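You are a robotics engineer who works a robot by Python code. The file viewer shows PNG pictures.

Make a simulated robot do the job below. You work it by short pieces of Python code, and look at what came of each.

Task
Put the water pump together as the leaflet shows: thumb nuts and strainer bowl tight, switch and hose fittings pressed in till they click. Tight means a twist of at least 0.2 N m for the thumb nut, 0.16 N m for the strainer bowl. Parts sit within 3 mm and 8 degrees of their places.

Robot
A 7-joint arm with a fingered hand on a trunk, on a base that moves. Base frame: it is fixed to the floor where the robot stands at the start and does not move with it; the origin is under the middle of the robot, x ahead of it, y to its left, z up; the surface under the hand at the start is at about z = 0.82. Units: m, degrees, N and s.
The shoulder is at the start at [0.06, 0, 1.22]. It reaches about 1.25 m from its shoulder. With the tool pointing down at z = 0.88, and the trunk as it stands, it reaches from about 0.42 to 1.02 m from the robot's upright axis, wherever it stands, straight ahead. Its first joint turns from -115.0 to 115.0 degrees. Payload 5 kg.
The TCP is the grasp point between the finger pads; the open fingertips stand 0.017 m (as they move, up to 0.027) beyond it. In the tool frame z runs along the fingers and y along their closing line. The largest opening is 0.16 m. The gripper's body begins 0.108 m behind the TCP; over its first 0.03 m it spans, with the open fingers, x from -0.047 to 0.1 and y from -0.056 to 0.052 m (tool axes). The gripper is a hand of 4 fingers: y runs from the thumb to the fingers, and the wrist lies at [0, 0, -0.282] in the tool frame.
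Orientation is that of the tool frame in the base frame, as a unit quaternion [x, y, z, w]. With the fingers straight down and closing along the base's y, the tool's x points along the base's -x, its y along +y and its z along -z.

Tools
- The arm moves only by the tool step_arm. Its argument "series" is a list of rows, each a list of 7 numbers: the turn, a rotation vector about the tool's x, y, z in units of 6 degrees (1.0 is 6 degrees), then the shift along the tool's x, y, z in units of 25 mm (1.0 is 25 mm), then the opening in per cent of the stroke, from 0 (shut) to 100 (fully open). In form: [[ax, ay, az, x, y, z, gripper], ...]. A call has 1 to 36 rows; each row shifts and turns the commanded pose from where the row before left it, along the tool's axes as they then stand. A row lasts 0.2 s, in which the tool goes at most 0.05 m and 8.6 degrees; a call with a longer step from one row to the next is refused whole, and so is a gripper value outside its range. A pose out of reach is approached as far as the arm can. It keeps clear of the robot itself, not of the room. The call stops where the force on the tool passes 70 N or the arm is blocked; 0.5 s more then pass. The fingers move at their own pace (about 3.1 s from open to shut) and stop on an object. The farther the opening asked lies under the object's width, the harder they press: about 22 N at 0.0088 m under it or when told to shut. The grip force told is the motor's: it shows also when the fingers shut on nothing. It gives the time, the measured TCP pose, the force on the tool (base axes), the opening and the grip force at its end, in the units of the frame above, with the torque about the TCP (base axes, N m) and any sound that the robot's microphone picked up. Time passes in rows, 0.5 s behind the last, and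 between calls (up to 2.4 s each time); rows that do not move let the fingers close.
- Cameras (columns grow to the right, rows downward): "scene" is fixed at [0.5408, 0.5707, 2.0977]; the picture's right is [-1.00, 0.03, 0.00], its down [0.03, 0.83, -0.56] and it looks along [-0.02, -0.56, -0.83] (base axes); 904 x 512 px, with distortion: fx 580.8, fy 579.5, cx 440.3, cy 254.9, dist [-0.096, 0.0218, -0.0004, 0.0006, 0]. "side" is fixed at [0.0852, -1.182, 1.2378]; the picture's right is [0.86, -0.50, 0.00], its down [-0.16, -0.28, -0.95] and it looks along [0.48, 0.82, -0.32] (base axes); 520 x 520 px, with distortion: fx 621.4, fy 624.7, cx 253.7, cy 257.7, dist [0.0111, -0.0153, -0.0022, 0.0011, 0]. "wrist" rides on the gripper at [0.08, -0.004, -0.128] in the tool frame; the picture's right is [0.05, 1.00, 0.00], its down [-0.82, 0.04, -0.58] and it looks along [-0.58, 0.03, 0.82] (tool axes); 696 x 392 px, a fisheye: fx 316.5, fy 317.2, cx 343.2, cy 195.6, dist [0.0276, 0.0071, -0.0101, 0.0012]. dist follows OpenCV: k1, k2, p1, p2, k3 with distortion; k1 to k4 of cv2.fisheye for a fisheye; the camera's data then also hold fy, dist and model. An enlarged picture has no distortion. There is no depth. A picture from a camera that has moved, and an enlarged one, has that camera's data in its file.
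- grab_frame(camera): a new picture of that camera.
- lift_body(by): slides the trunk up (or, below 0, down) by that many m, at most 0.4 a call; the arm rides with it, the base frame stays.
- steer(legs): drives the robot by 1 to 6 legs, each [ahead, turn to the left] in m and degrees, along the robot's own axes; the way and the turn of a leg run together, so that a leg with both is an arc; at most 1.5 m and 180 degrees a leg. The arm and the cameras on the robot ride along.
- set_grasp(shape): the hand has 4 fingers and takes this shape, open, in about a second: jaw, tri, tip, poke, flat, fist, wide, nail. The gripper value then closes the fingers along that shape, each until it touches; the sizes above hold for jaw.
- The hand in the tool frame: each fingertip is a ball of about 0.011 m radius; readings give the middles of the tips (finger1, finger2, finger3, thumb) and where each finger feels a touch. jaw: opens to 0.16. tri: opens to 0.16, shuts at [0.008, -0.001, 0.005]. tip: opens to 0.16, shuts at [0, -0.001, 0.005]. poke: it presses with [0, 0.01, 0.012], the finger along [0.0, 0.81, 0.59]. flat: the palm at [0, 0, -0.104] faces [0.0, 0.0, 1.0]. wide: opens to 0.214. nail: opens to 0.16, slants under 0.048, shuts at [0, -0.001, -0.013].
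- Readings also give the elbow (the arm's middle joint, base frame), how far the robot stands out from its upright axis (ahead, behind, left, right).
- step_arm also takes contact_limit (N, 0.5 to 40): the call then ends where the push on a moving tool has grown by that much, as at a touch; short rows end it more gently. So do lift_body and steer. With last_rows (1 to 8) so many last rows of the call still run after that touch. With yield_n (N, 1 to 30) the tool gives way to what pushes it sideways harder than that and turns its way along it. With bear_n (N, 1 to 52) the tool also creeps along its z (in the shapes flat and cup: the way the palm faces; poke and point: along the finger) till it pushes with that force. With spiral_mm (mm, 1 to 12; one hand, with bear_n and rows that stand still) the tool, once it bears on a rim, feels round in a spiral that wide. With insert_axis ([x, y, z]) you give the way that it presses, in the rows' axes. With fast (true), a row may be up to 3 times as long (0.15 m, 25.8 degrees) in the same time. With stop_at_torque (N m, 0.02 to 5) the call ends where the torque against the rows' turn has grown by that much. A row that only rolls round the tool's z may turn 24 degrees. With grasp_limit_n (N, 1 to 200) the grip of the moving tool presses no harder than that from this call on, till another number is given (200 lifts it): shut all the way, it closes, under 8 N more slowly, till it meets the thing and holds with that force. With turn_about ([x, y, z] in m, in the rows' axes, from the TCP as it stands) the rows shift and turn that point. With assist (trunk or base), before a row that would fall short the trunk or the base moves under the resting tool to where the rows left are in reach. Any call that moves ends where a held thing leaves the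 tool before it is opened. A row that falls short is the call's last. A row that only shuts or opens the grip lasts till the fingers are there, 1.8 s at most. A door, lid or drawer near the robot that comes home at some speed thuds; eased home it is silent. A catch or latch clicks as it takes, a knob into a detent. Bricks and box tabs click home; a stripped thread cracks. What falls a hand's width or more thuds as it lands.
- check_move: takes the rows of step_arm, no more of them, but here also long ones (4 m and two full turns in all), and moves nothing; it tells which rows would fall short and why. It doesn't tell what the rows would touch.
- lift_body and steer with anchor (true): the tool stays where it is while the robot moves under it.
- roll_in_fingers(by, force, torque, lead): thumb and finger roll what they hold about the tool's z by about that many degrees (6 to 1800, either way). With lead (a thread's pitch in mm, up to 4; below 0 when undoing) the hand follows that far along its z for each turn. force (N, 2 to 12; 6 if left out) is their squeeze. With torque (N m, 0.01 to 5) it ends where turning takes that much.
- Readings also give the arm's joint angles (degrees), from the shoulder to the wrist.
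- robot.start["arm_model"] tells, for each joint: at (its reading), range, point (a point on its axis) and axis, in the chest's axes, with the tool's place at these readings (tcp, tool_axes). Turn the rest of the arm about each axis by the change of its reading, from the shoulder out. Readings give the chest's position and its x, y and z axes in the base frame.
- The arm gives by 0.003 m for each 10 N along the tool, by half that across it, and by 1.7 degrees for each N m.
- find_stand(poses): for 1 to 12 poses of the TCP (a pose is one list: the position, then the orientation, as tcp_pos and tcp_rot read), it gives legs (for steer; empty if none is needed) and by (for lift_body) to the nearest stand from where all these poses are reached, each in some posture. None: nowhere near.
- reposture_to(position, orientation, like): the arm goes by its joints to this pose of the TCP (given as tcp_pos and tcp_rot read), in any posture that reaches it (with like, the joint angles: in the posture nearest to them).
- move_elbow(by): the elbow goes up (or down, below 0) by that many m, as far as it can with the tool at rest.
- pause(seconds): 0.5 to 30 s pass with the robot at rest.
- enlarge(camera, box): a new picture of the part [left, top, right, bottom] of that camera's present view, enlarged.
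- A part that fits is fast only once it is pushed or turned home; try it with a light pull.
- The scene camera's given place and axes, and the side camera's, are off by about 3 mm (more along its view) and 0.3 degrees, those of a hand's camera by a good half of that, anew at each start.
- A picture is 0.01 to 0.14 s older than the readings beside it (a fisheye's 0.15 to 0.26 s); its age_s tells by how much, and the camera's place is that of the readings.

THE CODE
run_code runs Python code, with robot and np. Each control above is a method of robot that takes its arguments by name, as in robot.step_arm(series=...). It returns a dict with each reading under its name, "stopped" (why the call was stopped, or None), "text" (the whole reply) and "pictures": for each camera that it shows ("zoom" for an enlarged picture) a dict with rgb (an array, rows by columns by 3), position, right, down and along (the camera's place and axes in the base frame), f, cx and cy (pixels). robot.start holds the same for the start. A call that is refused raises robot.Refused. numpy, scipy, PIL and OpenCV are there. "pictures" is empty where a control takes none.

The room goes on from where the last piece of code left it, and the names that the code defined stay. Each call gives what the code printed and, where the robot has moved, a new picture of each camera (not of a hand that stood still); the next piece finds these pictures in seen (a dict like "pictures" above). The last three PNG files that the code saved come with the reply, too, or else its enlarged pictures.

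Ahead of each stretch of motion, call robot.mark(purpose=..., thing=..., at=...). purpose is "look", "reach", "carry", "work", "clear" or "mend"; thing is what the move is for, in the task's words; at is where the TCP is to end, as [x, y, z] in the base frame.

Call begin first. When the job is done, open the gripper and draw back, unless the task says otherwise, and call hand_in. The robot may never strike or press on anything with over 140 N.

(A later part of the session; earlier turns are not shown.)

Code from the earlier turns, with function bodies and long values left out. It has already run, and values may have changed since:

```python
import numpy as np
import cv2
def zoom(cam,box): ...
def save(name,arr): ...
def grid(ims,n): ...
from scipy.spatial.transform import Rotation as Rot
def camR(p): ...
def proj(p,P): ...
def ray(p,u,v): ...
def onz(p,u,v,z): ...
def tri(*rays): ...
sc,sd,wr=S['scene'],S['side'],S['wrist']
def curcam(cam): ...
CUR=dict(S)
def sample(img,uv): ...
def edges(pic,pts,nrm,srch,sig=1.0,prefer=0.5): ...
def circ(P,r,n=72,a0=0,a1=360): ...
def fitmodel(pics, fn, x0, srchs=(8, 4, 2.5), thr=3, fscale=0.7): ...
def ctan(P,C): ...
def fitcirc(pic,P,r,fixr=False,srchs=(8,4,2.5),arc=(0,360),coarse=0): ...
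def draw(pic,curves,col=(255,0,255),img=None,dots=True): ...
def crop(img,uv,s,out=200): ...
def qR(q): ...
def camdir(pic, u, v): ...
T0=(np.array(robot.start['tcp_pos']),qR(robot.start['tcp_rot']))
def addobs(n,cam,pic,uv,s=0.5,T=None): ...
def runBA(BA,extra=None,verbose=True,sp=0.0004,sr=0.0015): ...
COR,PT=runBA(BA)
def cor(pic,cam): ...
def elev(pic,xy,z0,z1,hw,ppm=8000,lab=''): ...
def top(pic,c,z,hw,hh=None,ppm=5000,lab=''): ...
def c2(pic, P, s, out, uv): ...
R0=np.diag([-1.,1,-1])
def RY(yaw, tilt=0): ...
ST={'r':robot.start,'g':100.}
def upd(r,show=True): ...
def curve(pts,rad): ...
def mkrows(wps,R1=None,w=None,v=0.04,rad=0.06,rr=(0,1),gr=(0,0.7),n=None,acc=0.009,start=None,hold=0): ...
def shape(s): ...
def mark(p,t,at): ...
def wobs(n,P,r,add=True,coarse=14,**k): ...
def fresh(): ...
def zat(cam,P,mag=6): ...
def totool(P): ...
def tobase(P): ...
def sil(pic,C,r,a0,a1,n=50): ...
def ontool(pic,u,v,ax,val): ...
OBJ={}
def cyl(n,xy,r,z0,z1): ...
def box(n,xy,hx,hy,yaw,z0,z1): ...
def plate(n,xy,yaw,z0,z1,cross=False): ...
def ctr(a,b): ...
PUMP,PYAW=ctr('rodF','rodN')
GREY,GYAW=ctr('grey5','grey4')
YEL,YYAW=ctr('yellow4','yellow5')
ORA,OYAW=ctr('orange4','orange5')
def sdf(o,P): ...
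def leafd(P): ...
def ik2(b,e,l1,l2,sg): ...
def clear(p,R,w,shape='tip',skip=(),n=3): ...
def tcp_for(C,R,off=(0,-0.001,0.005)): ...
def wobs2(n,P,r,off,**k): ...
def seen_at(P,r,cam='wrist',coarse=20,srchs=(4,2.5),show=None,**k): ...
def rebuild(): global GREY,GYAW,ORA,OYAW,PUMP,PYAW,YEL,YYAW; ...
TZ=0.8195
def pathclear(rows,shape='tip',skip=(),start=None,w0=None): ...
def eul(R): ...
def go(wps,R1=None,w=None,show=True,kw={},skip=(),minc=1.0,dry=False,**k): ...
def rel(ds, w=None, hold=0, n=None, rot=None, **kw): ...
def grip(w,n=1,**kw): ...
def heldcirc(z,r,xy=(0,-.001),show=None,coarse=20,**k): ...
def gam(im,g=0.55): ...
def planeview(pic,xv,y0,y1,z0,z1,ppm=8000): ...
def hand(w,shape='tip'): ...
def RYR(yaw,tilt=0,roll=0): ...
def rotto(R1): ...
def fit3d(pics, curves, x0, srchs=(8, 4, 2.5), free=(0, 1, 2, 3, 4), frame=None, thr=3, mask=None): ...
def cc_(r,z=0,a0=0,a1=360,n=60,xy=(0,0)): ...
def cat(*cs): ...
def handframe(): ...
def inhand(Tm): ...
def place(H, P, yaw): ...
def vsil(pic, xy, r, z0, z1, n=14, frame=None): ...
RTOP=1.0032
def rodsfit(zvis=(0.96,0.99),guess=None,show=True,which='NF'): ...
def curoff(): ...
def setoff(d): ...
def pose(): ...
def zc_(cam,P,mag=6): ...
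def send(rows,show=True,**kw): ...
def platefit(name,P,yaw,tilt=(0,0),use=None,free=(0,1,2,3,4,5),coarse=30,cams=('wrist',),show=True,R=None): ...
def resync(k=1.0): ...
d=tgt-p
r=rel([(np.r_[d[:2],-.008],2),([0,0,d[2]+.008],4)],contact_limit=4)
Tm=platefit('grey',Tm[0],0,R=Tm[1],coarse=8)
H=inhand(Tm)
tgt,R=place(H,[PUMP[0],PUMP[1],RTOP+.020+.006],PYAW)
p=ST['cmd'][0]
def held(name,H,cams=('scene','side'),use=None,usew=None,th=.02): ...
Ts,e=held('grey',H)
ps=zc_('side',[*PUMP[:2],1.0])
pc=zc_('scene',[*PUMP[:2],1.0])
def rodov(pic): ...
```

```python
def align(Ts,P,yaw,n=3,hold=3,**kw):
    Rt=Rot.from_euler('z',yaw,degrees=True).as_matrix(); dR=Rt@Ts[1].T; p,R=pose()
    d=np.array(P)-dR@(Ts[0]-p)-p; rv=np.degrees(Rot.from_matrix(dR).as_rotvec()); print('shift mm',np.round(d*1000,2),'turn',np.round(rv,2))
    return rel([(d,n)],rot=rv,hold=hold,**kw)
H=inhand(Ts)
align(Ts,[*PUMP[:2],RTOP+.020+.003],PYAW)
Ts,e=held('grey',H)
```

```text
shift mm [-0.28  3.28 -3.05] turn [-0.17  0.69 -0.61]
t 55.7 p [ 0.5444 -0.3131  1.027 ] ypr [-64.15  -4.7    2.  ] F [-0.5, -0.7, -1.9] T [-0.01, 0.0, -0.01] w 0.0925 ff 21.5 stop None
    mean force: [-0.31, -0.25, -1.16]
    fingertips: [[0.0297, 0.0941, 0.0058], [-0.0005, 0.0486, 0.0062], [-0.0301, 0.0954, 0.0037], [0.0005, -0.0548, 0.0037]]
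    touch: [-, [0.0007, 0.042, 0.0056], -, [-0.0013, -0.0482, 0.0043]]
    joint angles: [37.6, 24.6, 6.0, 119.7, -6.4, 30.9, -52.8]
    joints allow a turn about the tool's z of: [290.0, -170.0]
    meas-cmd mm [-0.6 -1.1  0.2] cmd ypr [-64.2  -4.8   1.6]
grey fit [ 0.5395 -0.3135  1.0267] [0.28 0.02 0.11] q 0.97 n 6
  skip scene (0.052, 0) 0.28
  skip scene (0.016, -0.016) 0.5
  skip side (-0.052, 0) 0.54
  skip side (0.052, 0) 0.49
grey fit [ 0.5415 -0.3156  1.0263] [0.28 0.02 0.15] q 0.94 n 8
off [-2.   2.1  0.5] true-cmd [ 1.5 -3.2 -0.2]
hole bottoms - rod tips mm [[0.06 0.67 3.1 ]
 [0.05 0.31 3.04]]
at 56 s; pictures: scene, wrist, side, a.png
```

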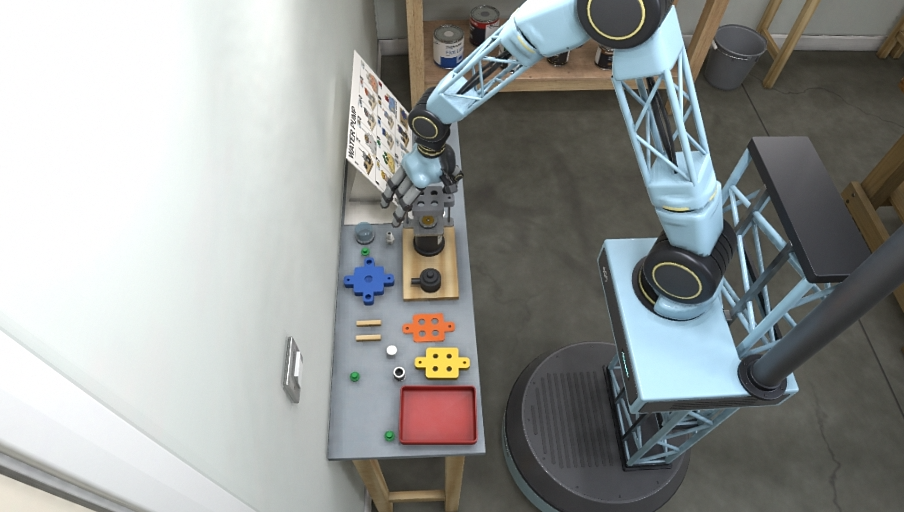

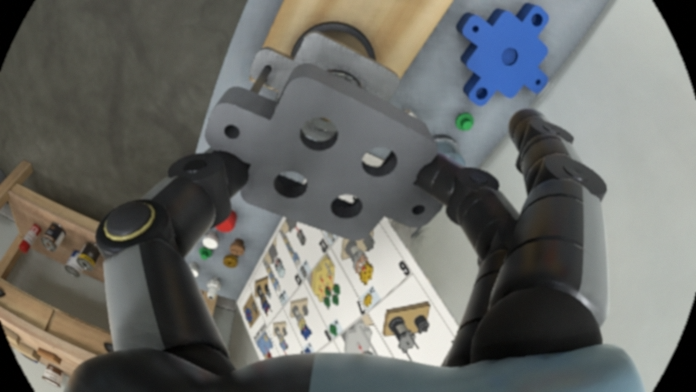

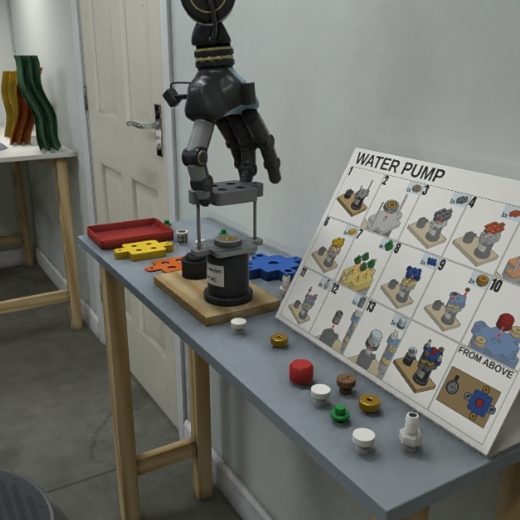

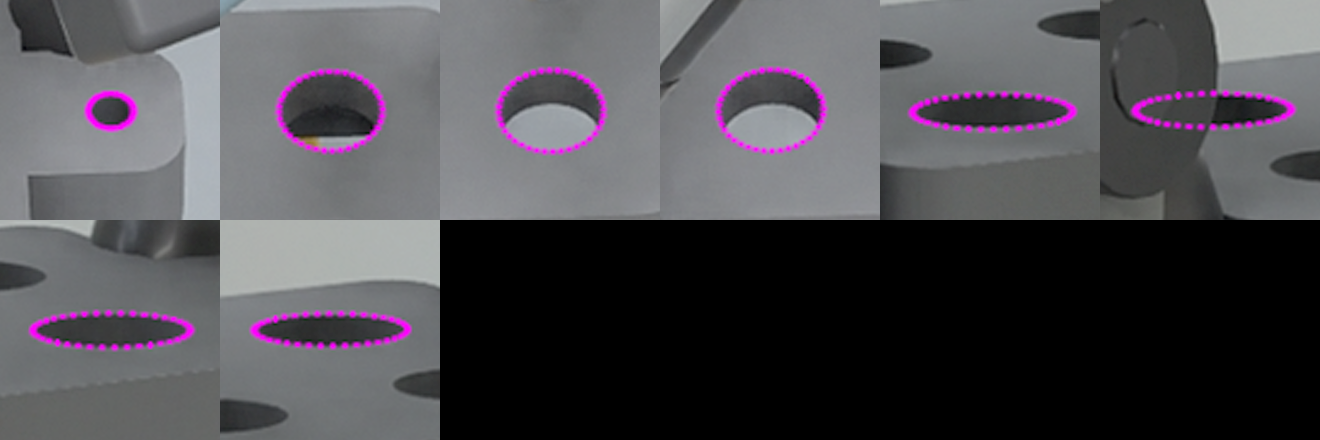

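```python
MS=[]
def addmount():
    w=CUR['wrist']; r=ST['r']; R=qR(r['tcp_rot']); MS.append((R.T@(w['position']-np.array(r['tcp_pos'])),camR(w)@R))
MS.append((T0[1].T@(wr['position']-T0[0]),camR(wr)@T0[1])); addmount()
for m in MS: print(m[0],m[1].ravel())
MP=np.array([.08,-.004,-.128])
def fresh(): CUR['wrist']=robot.grab_frame(camera='wrist')['pictures']['wrist']; ST['fresh']=ST['r']['clock']; addmount()
def pose():
    if ST.get('fresh')!=ST['r']['clock']: fresh()
    M=Rot.from_matrix([m[1] for m in MS]).mean().as_matrix(); w=CUR['wrist']
    R=Rot.from_matrix(camR(w).T@M).as_matrix(); return np.array(w['position'])-R@MP-curoff(),R
rel([([0,-.0004,-.002],1),([0,0,-.010],4),([0,0,-.056],11),([0,0,-.010],4)],contact_limit=6)
p,R=pose(); Ts2=platefit('grey',[*PUMP[:2],.9514],PYAW,cams=('scene','side'),free=(0,1,2,5))
save('b.png',gam(zc_('side',[*PUMP[:2],.96])['rgb']))
```

```text
[ 0.0791 -0.0042 -0.1269] [ 0.0525  0.9986  0.0014 -0.8157  0.0437 -0.5768 -0.5761  0.0291  0.8168]
[ 0.0811 -0.0059 -0.1289] [ 0.0509  0.9987 -0.0009 -0.8153  0.041  -0.5775 -0.5767  0.0302  0.8163]
t 57.0 p [ 0.5444 -0.3137  1.0231] ypr [-64.12  -4.66   1.89] F [0.4, -1.7, 0.1] T [-0.06, 0.03, 0.0] w 0.092 ff 21.9 stop stopped in row 4: the force on the tool changed by as much as was asked; the commanded pose now lies on the row's line, as far along as the tool got
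    fingertips: [[0.0297, 0.0941, 0.0058], [-0.0005, 0.0486, 0.0062], [-0.0301, 0.0954, 0.0037], [0.0005, -0.0548, 0.0037]]
    touch: [-, [0.0011, 0.0422, 0.006], -, [-0.0009, -0.0478, 0.0034]]
    joint angles: [37.3, 25.0, 5.8, 119.7, -6.6, 30.6, -52.6]
    joints allow a turn about the tool's z of: [290.0, -170.0]
    stopped in row 4: the force on the tool changed by as much as was asked; the commanded pose now lies on the row's line, as far along as the tool got
    meas-cmd mm [-0.5 -1.3  0. ] cmd ypr [-64.2  -4.8   1.6]
  skip scene (-0.052, 0) 0.36
  skip scene (-0.016, -0.016) 0.24
  skip scene (-0.016, 0.016) 0.32
  skip scene (0.016, -0.016) 0.33
  skip scene (0.016, 0.016) 0.33
  skip side (-0.052, 0) 0.24
  skip side (0.052, 0) 0.26
  skip side (-0.016, -0.016) 0.36
  skip side (-0.016, 0.016) 0.21
  skip side (0.016, -0.016) 0.26
  skip side (0.016, 0.016) 0.25
grey fit [ 0.5539 -0.1074  1.2791] [ 0.    0.   58.72] q 0.3 n 1
at 57 s; pictures: scene, wrist, side, a.png, b.png
```

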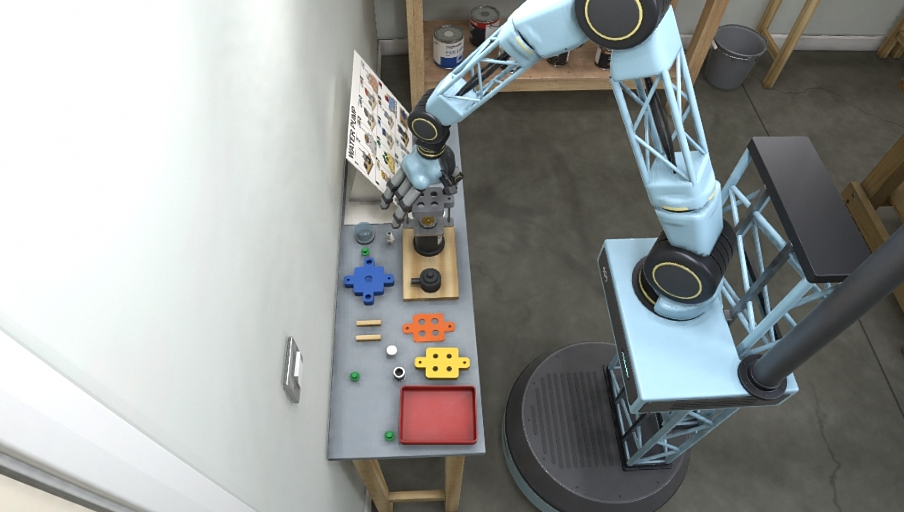

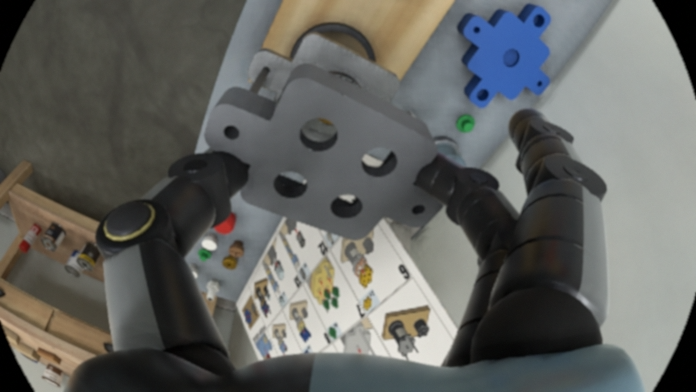

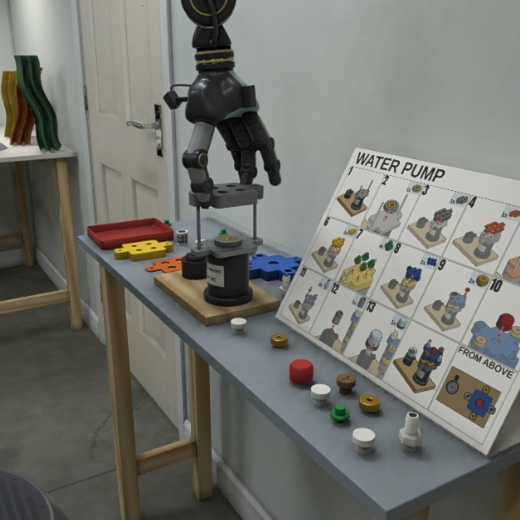

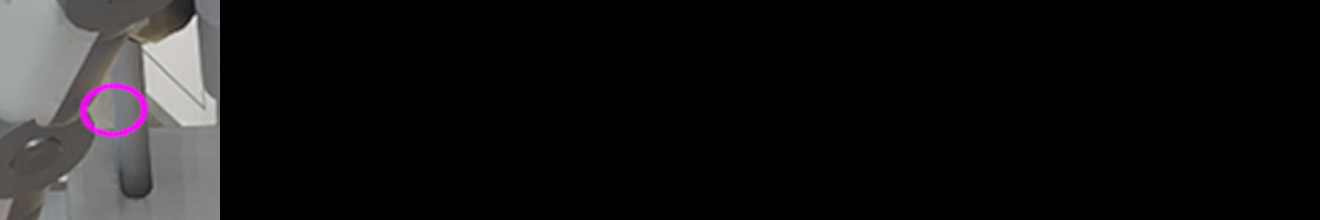

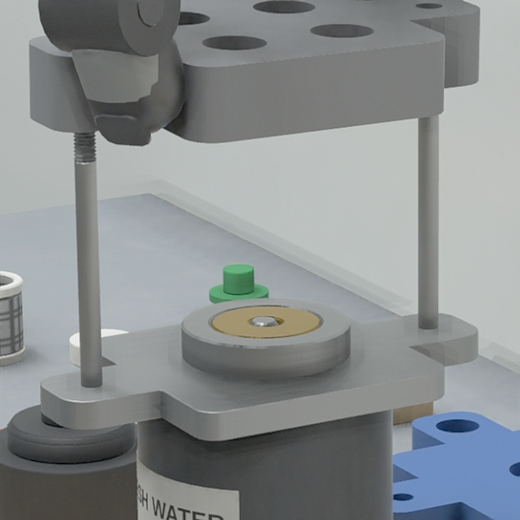

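```python
print(ST['r']['text'])
Ts,e=held('grey',H)
# rods from fixed cameras by silhouettes
ps=zc_('side',[*PUMP[:2],.97]); pc=zc_('scene',[*PUMP[:2],.97])
for n in('rodN','rodF'):
    P=PT[n]
    for pic,nm,zr in((ps,'side',(.945,.985)),(pc,'scene',(.94,.975))):
        d=P[:2]-pic['position'][:2]; d/=np.linalg.norm(d); e_=np.array([d[1],-d[0]])
        fn=lambda x,j: vsil(pic,P[:2]+e_*x[0],x[1],*zr,n=30)
        x,q=fitmodel(pic,fn,[0,.00275],srchs=(3,2),thr=1.5); print(n,nm,e_,np.round(x*1000,2),q)
pn=zc_('wrist',PT['rodN']-[0,0,.04],5); save('b.png',np.hstack([gam(draw(pn,[vsil(pn,PT['rodN'][:2],.00275,.9314,1.0,n=30)[0]])),gam(cv2.resize(rodov(zc_('side',[*PUMP[:2],1.0])),(696,696)))]))
```

```text
clock: 57.0
tcp_pos: [0.544, -0.3137, 1.0246]
tcp_rot: [0.529, 0.847, -0.007, 0.043]
force: [0.4, -1.7, 0.1]
ft_torque: [-0.06, 0.03, 0.0]
grip_width: 0.092
finger_force: 21.9
shape: nail
fingertips: [[0.0297, 0.0941, 0.0058], [-0.0005, 0.0486, 0.0062], [-0.0301, 0.0954, 0.0037], [0.0005, -0.0548, 0.0037]]
touch: [-, [0.0011, 0.0422, 0.006], -, [-0.0009, -0.0478, 0.0034]]
joint angles: [37.3, 25.0, 5.8, 119.7, -6.6, 30.6, -52.6]
elbow: [0.2642, -0.1456, 1.6534]
joints allow a turn about the tool's z of: [290.0, -170.0]
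trunk travel left (down, up): [-0.575, 0.415]
robot x, y, heading: [-0.0013, -0.0015, -0.2]
stands out: [0.659, 0.31, 0.35, 0.365]
chest position: [0.0001, -0.0009, 1.2204]
chest axes: [[1.0, 0.0, -0.0002], [0.0, 1.0, 0.0002], [0.0002, -0.0002, 1.0]]
stopped in row 4: the force on the tool changed by as much as was asked; the commanded pose now lies on the row's line, as far along as the tool got
grey fit [ 0.5416 -0.3145  1.0223] [0.86 0.58 0.18] q 0.99 n 6
  skip scene (0.052, 0) 0.26
  skip scene (0.016, -0.016) 0.54
  skip side (-0.052, 0) 0.51
  skip side (-0.016, 0.016) 0.53
grey fit [ 0.542  -0.3154  1.0225] [0.86 0.58 0.17] q 0.99 n 8
off [-0.4  1.  -0.2] true-cmd [-0.1 -2.3  0.2]
hole bottoms - rod tips mm [[ 0.34  1.04 -0.09]
 [ 0.32  0.73 -1.17]]
rodN side [ 0.9065 -0.4223] [0.01 2.83] 1.0
rodN scene [-0.9982  0.0595] [-0.13  2.87] 1.0
rodF side [ 0.8629 -0.5053] [0.06 2.88] 1.0
rodF scene [-0.9983 -0.0576] [-0.01  2.84] 0.85
at 57 s; pictures: a.png, b.png
```

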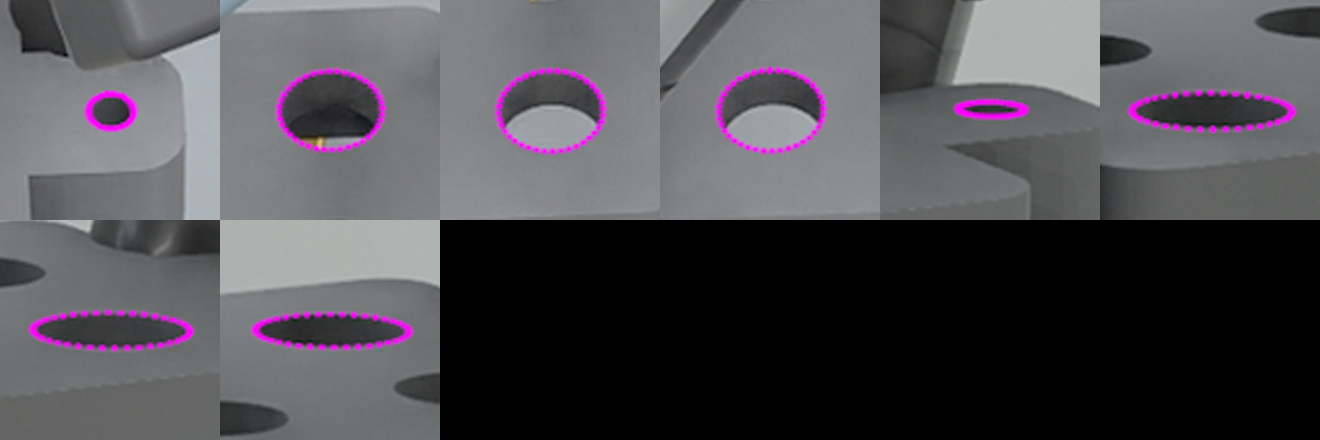

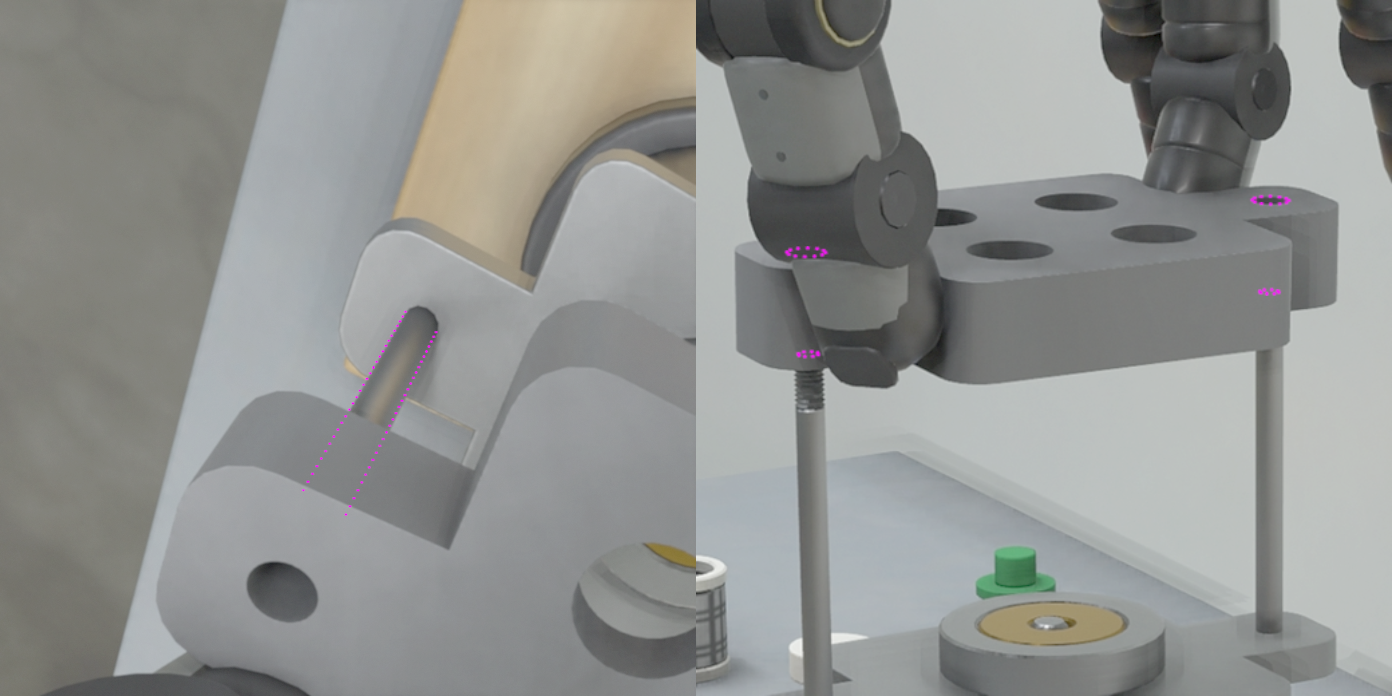

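```python
rel([([-.0003,-.0010,.0002],2),([0,0,-.008],4),([0,0,-.056],11),([0,0,-.012],4)],rot=[-.5,-.2,.15],contact_limit=6)
save('b.png',gam(zc_('side',[*PUMP[:2],.97])['rgb']))
```

```text
t 62.0 p [ 0.5439 -0.3126  0.9525] ypr [-64.07  -5.38   2.16] F [-0.3, 0.5, -0.5] T [0.0, -0.04, 0.02] w 0.0919 ff 21.8 stop stopped in row 21: the force on the tool changed by as much as was asked; the commanded pose now lies on the row's line, as far along as the tool got
    fingertips: [[0.0297, 0.0941, 0.0058], [-0.0005, 0.0486, 0.0062], [-0.0301, 0.0954, 0.0037], [0.0005, -0.0548, 0.0037]]
    touch: [-, [0.0014, 0.0421, 0.0061], -, [-0.0013, -0.0476, 0.0047]]
    joint angles: [35.7, 31.7, 3.9, 121.0, -8.4, 21.9, -50.8]
    joints allow a turn about the tool's z of: [290.0, -170.0]
    stopped in row 21: the force on the tool changed by as much as was asked; the commanded pose now lies on the row's line, as far along as the tool got
    meas-cmd mm [-0.8  0.8  0. ] cmd ypr [-64.05  -5.33   1.56]
at 62 s; pictures: scene, wrist, side, b.png
```

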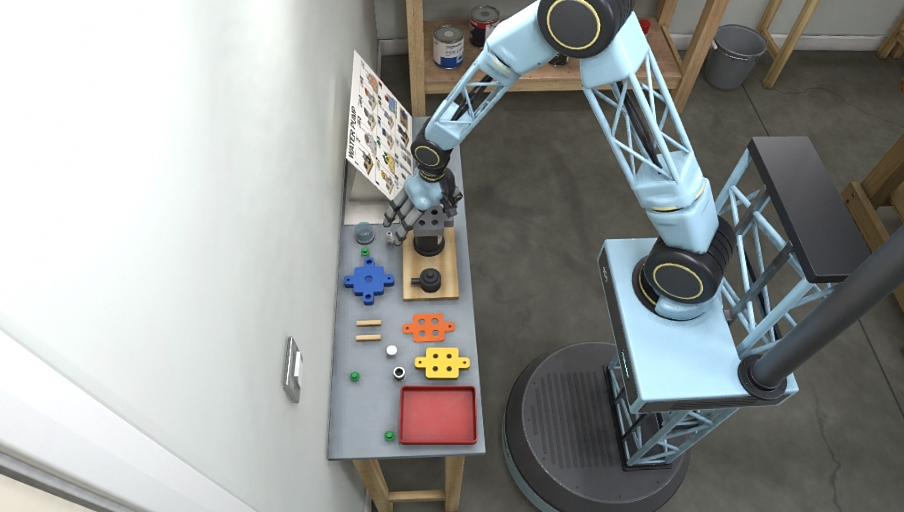

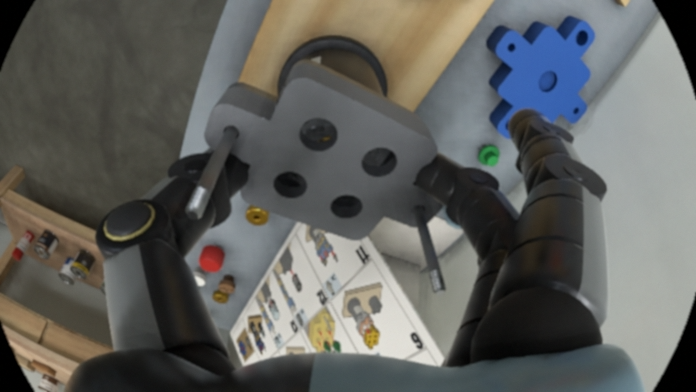

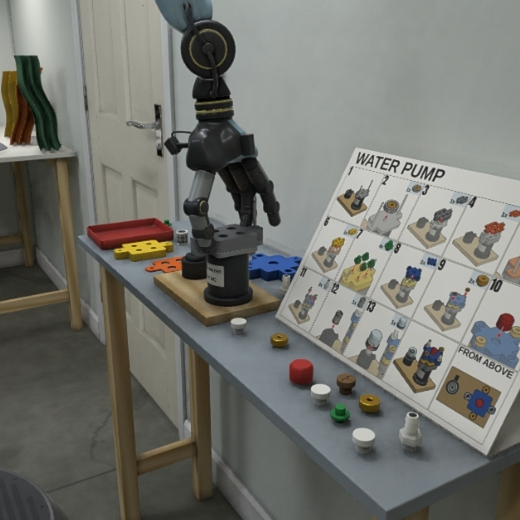

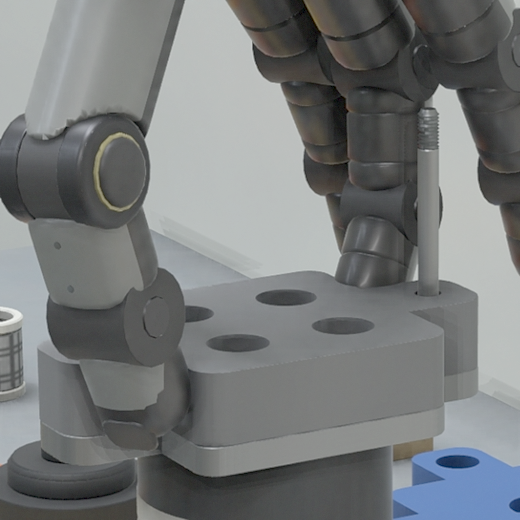

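```python
plate('grey',PUMP,PYAW,.9314,.9514)
ze=zc_('scene',[.44,-.075,.82]); 
fn=lambda x,j:(np.stack([x[0]+x[1]*np.linspace(-.08,.08,40)*1,np.linspace(-.155,.005,40),np.full(40,TZ)],1),np.tile([0,1.,0],(40,1)))
print('table edge',fitmodel(ze,fn,[.437,0],srchs=(14,6,3)))
To=platefit('orange',ORA,OYAW,cams=('scene',),free=(0,1,5),show=False); ORA=To[0]; OYAW=eul(To[1]@R0)[0]
Ty=platefit('yellow',YEL,YYAW,cams=('scene','side'),free=(0,1,2,5),show=False)
OBJ['tray']=[]
for xy,hx,hy in(([.5322,.087],.085,.002),([.5322,.216],.085,.002),([.616,.151],.002,.066),([.450,.151],.002,.066)): box('tray',xy,hx,hy,0,TZ,.8445)
OBJ['base']=[];box('base',[.541,-.264],.068,.111,0,TZ,.8355)
for cx,yaw in((.472,10),(.476,12),(.476,15),(.47,6)):
    R=RYR(yaw,0,.8); c=np.array([cx,-.075,0])+Rot.from_euler('z',yaw,degrees=True).apply([-.05,0,0]); c[2]=TZ-.001
    print(cx,yaw,c,clear(tcp_for(c,R,(0,-.001,0)),R,.036,'nail',skip=['orange'],n=4))
R=RYR(OYAW,0,2); c=ORA+[-.016,0,0]; c[2]=TZ+.0125
print(clear(tcp_for(c,R,(0,-.002,.005)),R,.008,'tip',skip=['orange'],n=4))
save('a.png',draw(ze,[fn([.437,0],0)[0]]))
```

```text
table edge (array([ 0.4349, -0.0078]), 1.0)
orange fit [ 0.5487 -0.0754  0.8231] [0.   0.   0.82] q 1.0 n 6
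yellow fit [0.5189 0.0237 0.8362] [ 0.    0.   -2.59] q 1.0 n 12
0.472 10 [ 0.4228 -0.0837  0.8185] [(12.7, 'yellow'), (26.5, 'base'), (33.7, 'tray'), (41.1, 'trayfloor')]
0.476 12 [ 0.4271 -0.0854  0.8185] [(12.6, 'yellow'), (20.4, 'base'), (35.1, 'tray'), (42.5, 'trayfloor')]
0.476 15 [ 0.4277 -0.0879  0.8185] [(16.7, 'base'), (17.1, 'yellow'), (39.9, 'tray'), (47.1, 'trayfloor')]
0.47 6 [ 0.4203 -0.0802  0.8185] [(7.0, 'yellow'), (29.2, 'tray'), (33.2, 'base'), (36.8, 'trayfloor')]
[(7.4, 'yellow'), (23.0, 'strainer'), (26.0, 'tray'), (34.4, 'screen')]
at 62 s; pictures: a.png
```

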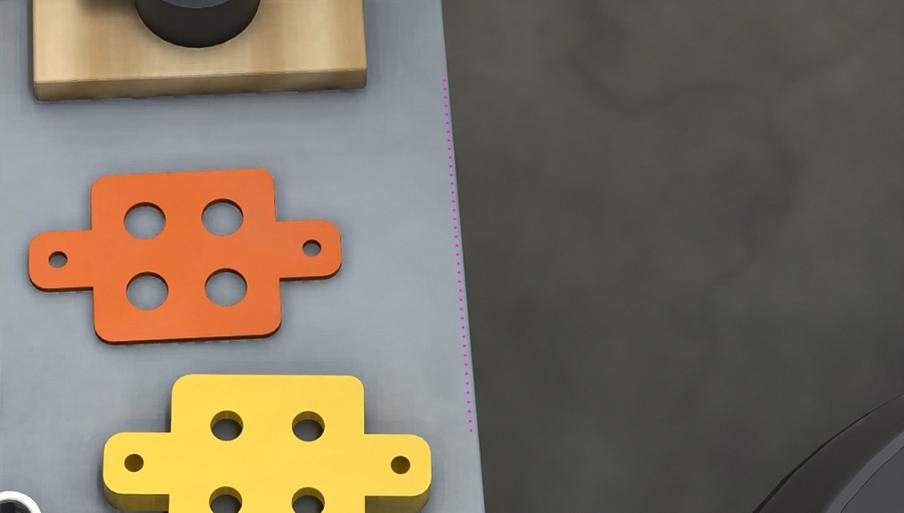

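```python
def check(poses):
    p,R=ST['cmd']; rows=[]
    for q,Rq in poses:
        rows.append([float(v) for v in np.r_[np.degrees(Rot.from_matrix(R.T@Rq).as_rotvec())/6,R.T@(np.array(q)-p)/.025,ST['g']]]); p,R=np.array(q),Rq
    print(robot.check_move(series=rows)['text'])
p,R=ST['cmd']
check([(p+[0,0,.08],R),([.532,-.075,.95],RY(0)),([.532,-.075,.838],RY(0)),([.455,-.075,.838],RY(8)),([.42,-.08,.86],RY(8)),([.42,-.08,.818],RY(8)),([.42,-.08,.88],RY(8)),([.45,-.2,1.0],RY(4)),([.49,-.316,1.01],RY(0))])
```

```text
every row is in reach
fingertips at the last pose, as now bent (base frame): [[0.459, -0.222, 1.004], [0.489, -0.268, 1.003], [0.519, -0.221, 1.005], [0.489, -0.371, 1.005]]
at 62 s; pictures: scene, wrist, side
```

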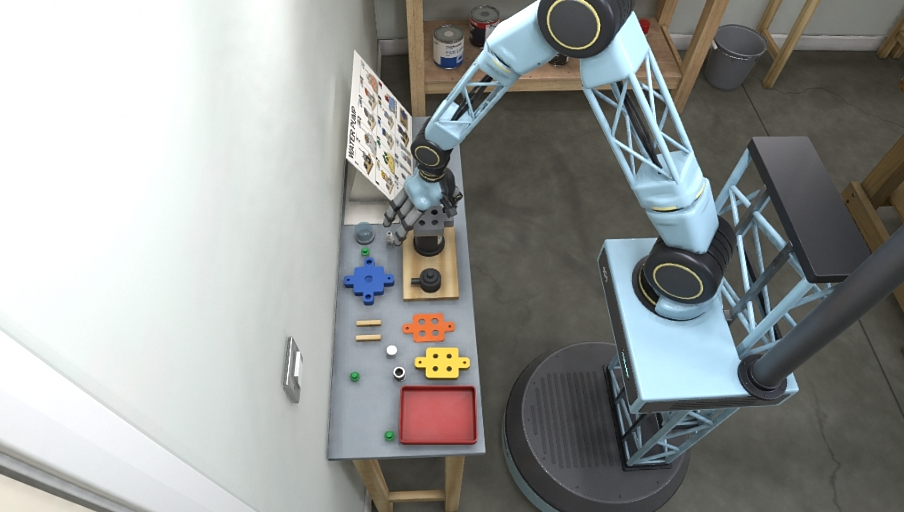

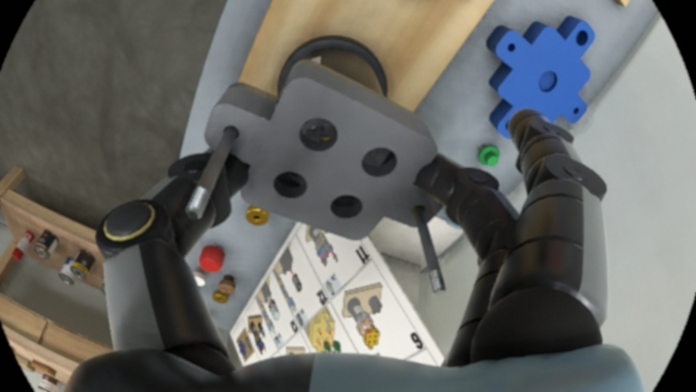

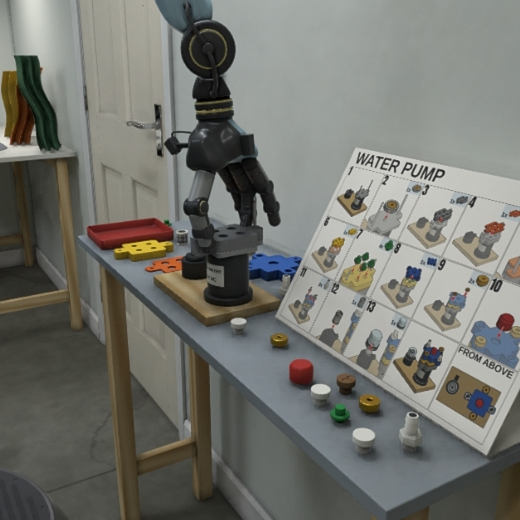

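```python
p=ST['cmd'][0]
mark('clear','grey housing',p+[0,0,.08])
grip(.106)
go([p+[0,0,.065],p+[-.005,.03,.085]],None,rad=.02,v=.03,acc=.012,skip=['grey','flange'])
Ro=RYR(OYAW,0,2); c=ORA+Rot.from_euler('z',OYAW,degrees=True).apply([-.016,0,0]); c[2]=TZ+.0125
tgtO=tcp_for(c,Ro,(0,-.002,.005))
mark('reach','orange diaphragm',tgtO)
shape('tip')
go([tgtO+[0,-.02,.17],tgtO+[0,0,.06],tgtO+[0,0,.014]],Ro,w=.008,rad=[.1,.03],rr=(0.05,.7),gr=(0,.3),v=.026,acc=.007,hold=3)
Tm=platefit('orange',ORA,OYAW,free=(0,1,2,5)); setoff(Tm[0]-ORA); print('off',curoff()*1000,'true-cmd',(pose()[0]-ST['cmd'][0])*1000)
```

```text
t 63.5 p [ 0.5441 -0.3126  0.9524] ypr [-64.08  -5.38   2.2 ] F [0.7, -0.3, 0.4] T [-0.05, -0.07, 0.01] w 0.1109 ff 0.0 stop None
    mean force: [-0.02, -0.02, 0.15]
    fingertips: [[0.0298, 0.1227, -0.0132], [0.0001, 0.064, 0.0067], [-0.0296, 0.1246, -0.0135], [0.0003, -0.072, 0.0044]]
    joint angles: [35.7, 31.8, 4.0, 121.0, -8.4, 21.8, -50.8]
    joints allow a turn about the tool's z of: [290.0, -170.0]
    meas-cmd mm [-0.6  0.8 -0.1] cmd ypr [-64.05  -5.33   1.56]
rows 6 target [ 0.5397 -0.2834  1.0375] clear [(5.2, 'rodN', 3), (16.7, 'rodF', 0), (20.9, 'motor', 0), (27.0, 'cam', 0)]
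t 65.2 p [ 0.5376 -0.2813  1.0373] ypr [-64.11  -5.36   2.2 ] F [-0.4, 0.3, 0.2] T [-0.02, 0.0, 0.02] w 0.1075 ff 0.1 stop None
    fingertips: [[0.0302, 0.1248, -0.0159], [0.0001, 0.064, 0.0067], [-0.0303, 0.1229, -0.013], [0.0, -0.0657, 0.0037]]
    joint angles: [34.8, 21.9, 5.7, 122.9, -7.0, 29.9, -49.6]
    joints allow a turn about the tool's z of: [290.0, -170.0]
    meas-cmd mm [-2.1  2.1 -0.2] cmd ypr [-64.05  -5.33   1.56]
t 66.1 p [ 0.5377 -0.2815  1.0371] ypr [-64.11  -5.31   2.21] F [-0.7, 0.0, -0.1] T [-0.03, 0.01, 0.0] w 0.16 ff 0.1 stop None
    fingertips: [[0.0302, 0.1248, -0.0159], [-0.0007, 0.0906, 0.0065], [-0.0303, 0.1229, -0.013], [0.0005, -0.0901, 0.0049]]
    joint angles: [34.9, 21.9, 5.8, 122.8, -7.0, 29.9, -49.7]
rows 20 target [ 0.5327 -0.0738  0.8511] clear [(10.8, 'orange', 16), (21.1, 'rodN', 2), (21.7, 'yellow', 16), (31.0, 'strainer', 16)]
t 70.6 p [ 0.5318 -0.074   0.8518] ypr [ 0.64 -0.27  2.29] F [-0.1, -0.1, -0.6] T [0.05, -0.01, 0.0] w 0.0074 ff 0.1 stop None
    mean force: [0.15, 0.0, 0.01]
    fingertips: [[0.0302, 0.1248, -0.0159], [0.0, 0.014, 0.0065], [-0.0294, 0.12, -0.0101], [-0.0002, -0.0167, 0.0039]]
    joint angles: [20.6, 40.2, 11.9, 129.9, -27.2, 11.9, -75.4]
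    joints allow a turn about the tool's z of: [340.0, -140.0]
    meas-cmd mm [-0.9 -0.2  0.8] cmd ypr [0.82 0.   2.  ]
  skip wrist (-0.016, -0.016) 0.42
  skip wrist (-0.016, 0.016) 0.53
  skip wrist (0.016, -0.016) 0.38
orange fit [ 0.5486 -0.0762  0.8238] [0.  0.  0.8] q 0.93 n 3
off [-0.0995 -0.8455  0.6326] true-cmd [-0.7821  0.6463  0.1463]
at 71 s; pictures: scene, wrist, side, a.png
```

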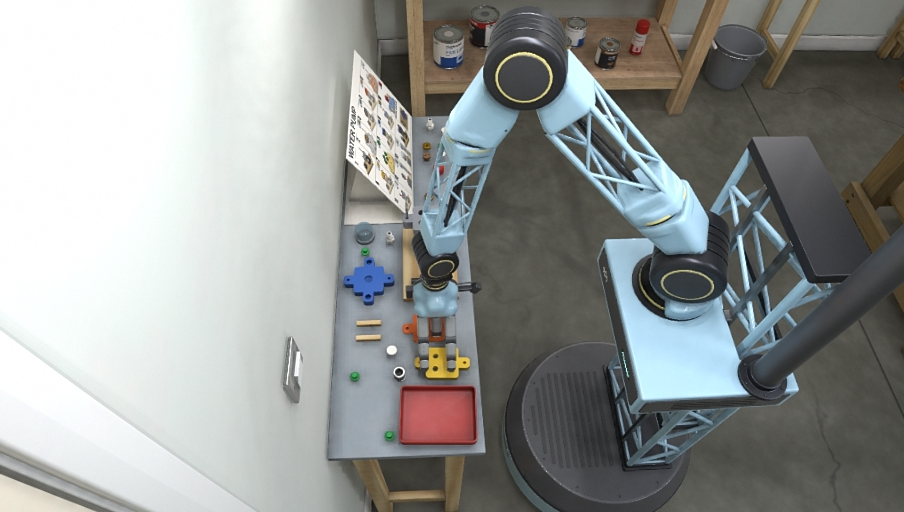

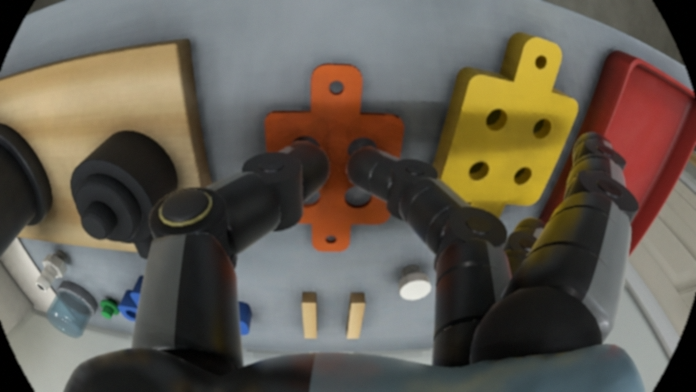

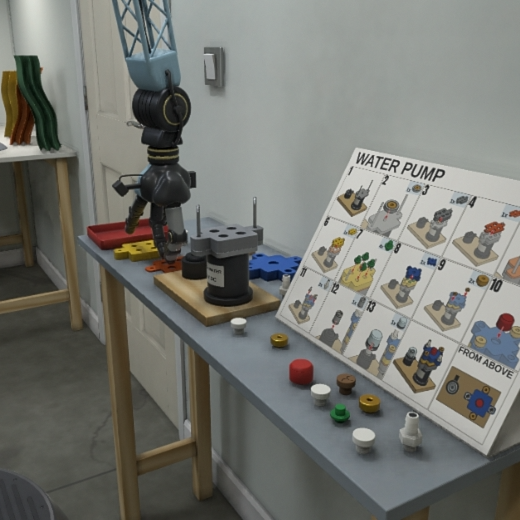

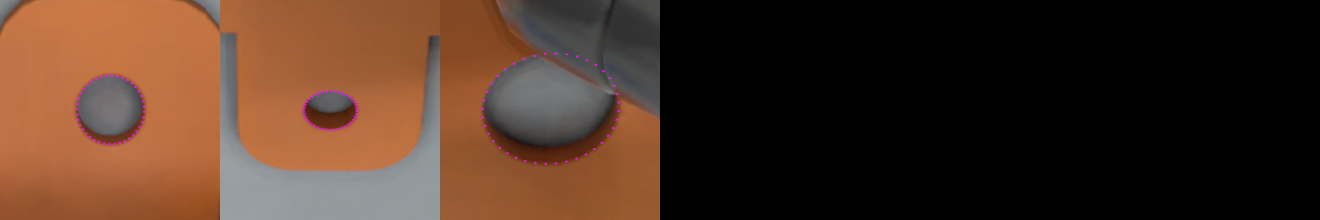

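```python
resync(1); 
r=rel([([.0007,-.0006,-.008],2),([0,0,-.010],5)],contact_limit=2.5)
p,R=ST['cmd']; print(p)
if .834<p[2]<.8405:
    c=np.array([.470,-.073,0])+Rot.from_euler('z',8,degrees=True).apply([-.016,0,0]); R1=RYR(8,0,2); tgt=tcp_for(c,R1,(0,-.002,.005)); tgt[2]=p[2]+.0002
    mark('work','orange diaphragm',tgt)
    go([tgt],R1,v=.01,acc=.004,skip=['orange'],hold=2,kw=dict(contact_limit=10))
```

```text
t 72.1 p [ 0.5325 -0.0735  0.8404] ypr [ 0.62 -0.36  2.28] F [0.6, 0.9, 0.6] T [-0.02, 0.0, -0.02] w 0.0088 ff 0.1 stop stopped in row 5: the force on the tool changed by as much as was asked; the commanded pose now lies on the row's line, as far along as the tool got
    fingertips: [[0.0302, 0.1248, -0.0159], [0.0, 0.014, 0.0065], [-0.0306, 0.1213, -0.0119], [-0.0002, -0.0167, 0.0039]]
    touch: [-, -, -, [0.0079, -0.0222, 0.0145]]
    joint angles: [19.9, 41.5, 10.9, 129.4, -27.6, 11.0, -75.0]
    joints allow a turn about the tool's z of: [340.0, -140.0]
    stopped in row 5: the force on the tool changed by as much as was asked; the commanded pose now lies on the row's line, as far along as the tool got
    meas-cmd mm [-0.1  0.2  0. ] cmd ypr [0.82 0.   2.  ]
[ 0.5326 -0.0737  0.8404]
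rows 13 target [ 0.4539 -0.0734  0.8406] clear [(10.7, 'yellow', 0), (24.4, 'strainer', 0), (24.8, 'tray', 9), (36.1, 'screen', 0)]
t 76.6 p [ 0.4541 -0.0752  0.8403] ypr [ 7.91 -0.32  1.98] F [1.5, 0.4, 2.2] T [0.01, -0.02, 0.01] w 0.0091 ff 0.1 stop None
    mean force: [0.57, 0.23, 1.4]
    fingertips: [[0.0302, 0.1248, -0.0159], [0.0, 0.014, 0.0065], [-0.0298, 0.1249, -0.0145], [-0.0002, -0.0167, 0.0039]]
    touch: [-, [0.0057, 0.0157, 0.016], -, -]
    joint angles: [16.7, 39.1, 5.1, 139.4, -33.2, 2.3, -77.6]
    joints allow a turn about the tool's z of: [360.0, -140.0]
    meas-cmd mm [ 0.2 -1.7 -0.3] cmd ypr [8. 0. 2.]
at 77 s; pictures: scene, wrist, side
```

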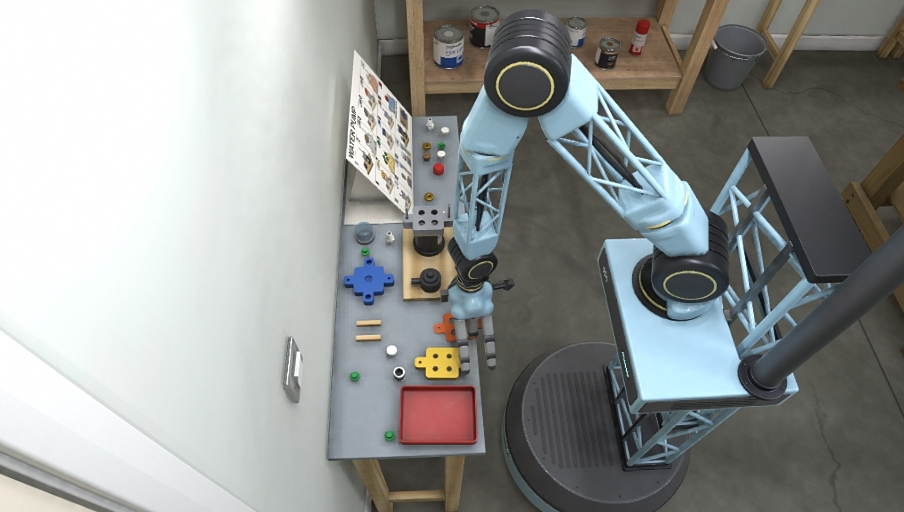

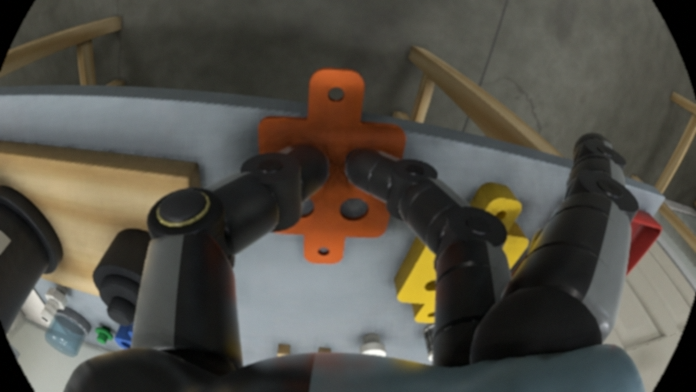

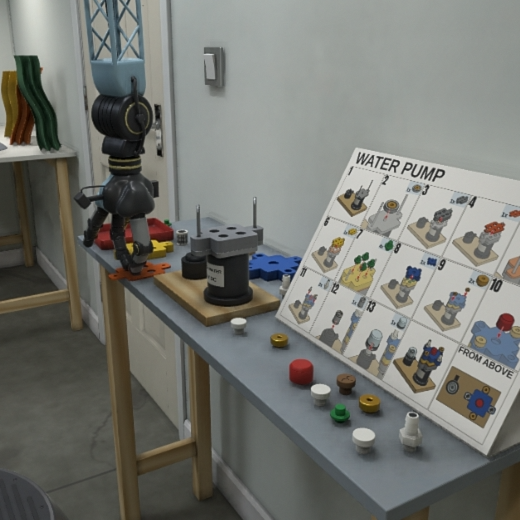

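```python
To=platefit('orange',[.471,-.074,.8238],6,use=(0,1,4,5),free=(0,1,2,5),coarse=50); O2=To[0].copy(); O2[2]=.8232; OY2=eul(To[1]@R0)[0]
plate('orange',O2,OY2,TZ,.8232)
Re=RYR(OY2,0,.8); ear=O2+Rot.from_euler('z',OY2,degrees=True).apply([-.050,0,0]); 
tg=tcp_for(np.r_[ear[:2],TZ],Re,(0,-.001,0)); p=ST['cmd'][0]
mark('reach','orange diaphragm',tg)
go([p+[0,0,.016],tg+[0,0,.046]],Re,rad=.015,v=.012,acc=.005,skip=['orange'],rr=(.3,1))
shape('nail')
go([tg+[0,0,.016]],Re,w=.038,n=13,gr=(0,.1),hold=2,minc=-30)
```

```text
skip wrist (0.016, -0.016) 0.39
orange fit [ 0.4713 -0.0779  0.8239] [0.   0.   5.59] q 1.0 n 3
rows 7 target [ 0.4215 -0.0818  0.8655] clear [(15.3, 'yellow', 0), (25.0, 'tray', 0), (41.5, 'base', 0), (42.3, 'trayfloor', 0)]
t 78.5 p [ 0.4206 -0.0832  0.8664] ypr [ 5.8  -0.27  0.81] F [0.0, -0.1, 0.3] T [0.02, -0.02, 0.02] w 0.0092 ff 0.0 stop None
    fingertips: [[0.0302, 0.1248, -0.0159], [0.0004, 0.0157, 0.0064], [-0.0298, 0.1249, -0.0145], [-0.0002, -0.0167, 0.0039]]
    joint angles: [15.8, 34.7, 2.5, 144.3, -33.0, 1.2, -76.5]
    joints allow a turn about the tool's z of: [360.0, -150.0]
    meas-cmd mm [-0.8 -1.4  0.8] cmd ypr [5.59 0.   0.8 ]
t 79.4 p [ 0.4206 -0.0833  0.8663] ypr [ 5.79 -0.26  0.79] F [0.2, 0.5, -0.1] T [-0.02, -0.01, -0.03] w 0.1601 ff 0.0 stop None
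    fingertips: [[0.0302, 0.1248, -0.0159], [0.0004, 0.0898, 0.0068], [-0.0298, 0.1249, -0.0145], [-0.0001, -0.0876, 0.0069]]
    joint angles: [15.7, 34.7, 2.5, 144.3, -33.0, 1.2, -76.4]
rows 15 target [ 0.4215 -0.0818  0.8355] clear [(9.8, 'orange', 8), (10.8, 'yellow', 12), (31.7, 'tray', 12), (33.4, 'base', 10)]
t 84.3 p [ 0.4228 -0.0822  0.834 ] ypr [ 5.7  -0.28  0.64] F [0.2, -1.2, 0.2] T [-0.02, 0.02, 0.03] w 0.0369 ff 0.1 stop None
    mean force: [-0.39, 0.34, 0.15]
    fingertips: [[0.0302, 0.1248, -0.0159], [0.0003, 0.0288, -0.0105], [-0.0296, 0.1231, -0.0126], [-0.0002, -0.0315, -0.0142]]
    joint angles: [11.8, 39.4, -1.6, 143.3, -32.8, -3.3, -76.1]
    joints allow a turn about the tool's z of: [360.0, -150.0]
    meas-cmd mm [ 1.3 -0.4 -1.5] cmd ypr [5.59 0.   0.8 ]
at 84 s; pictures: scene, wrist, side, a.png
```

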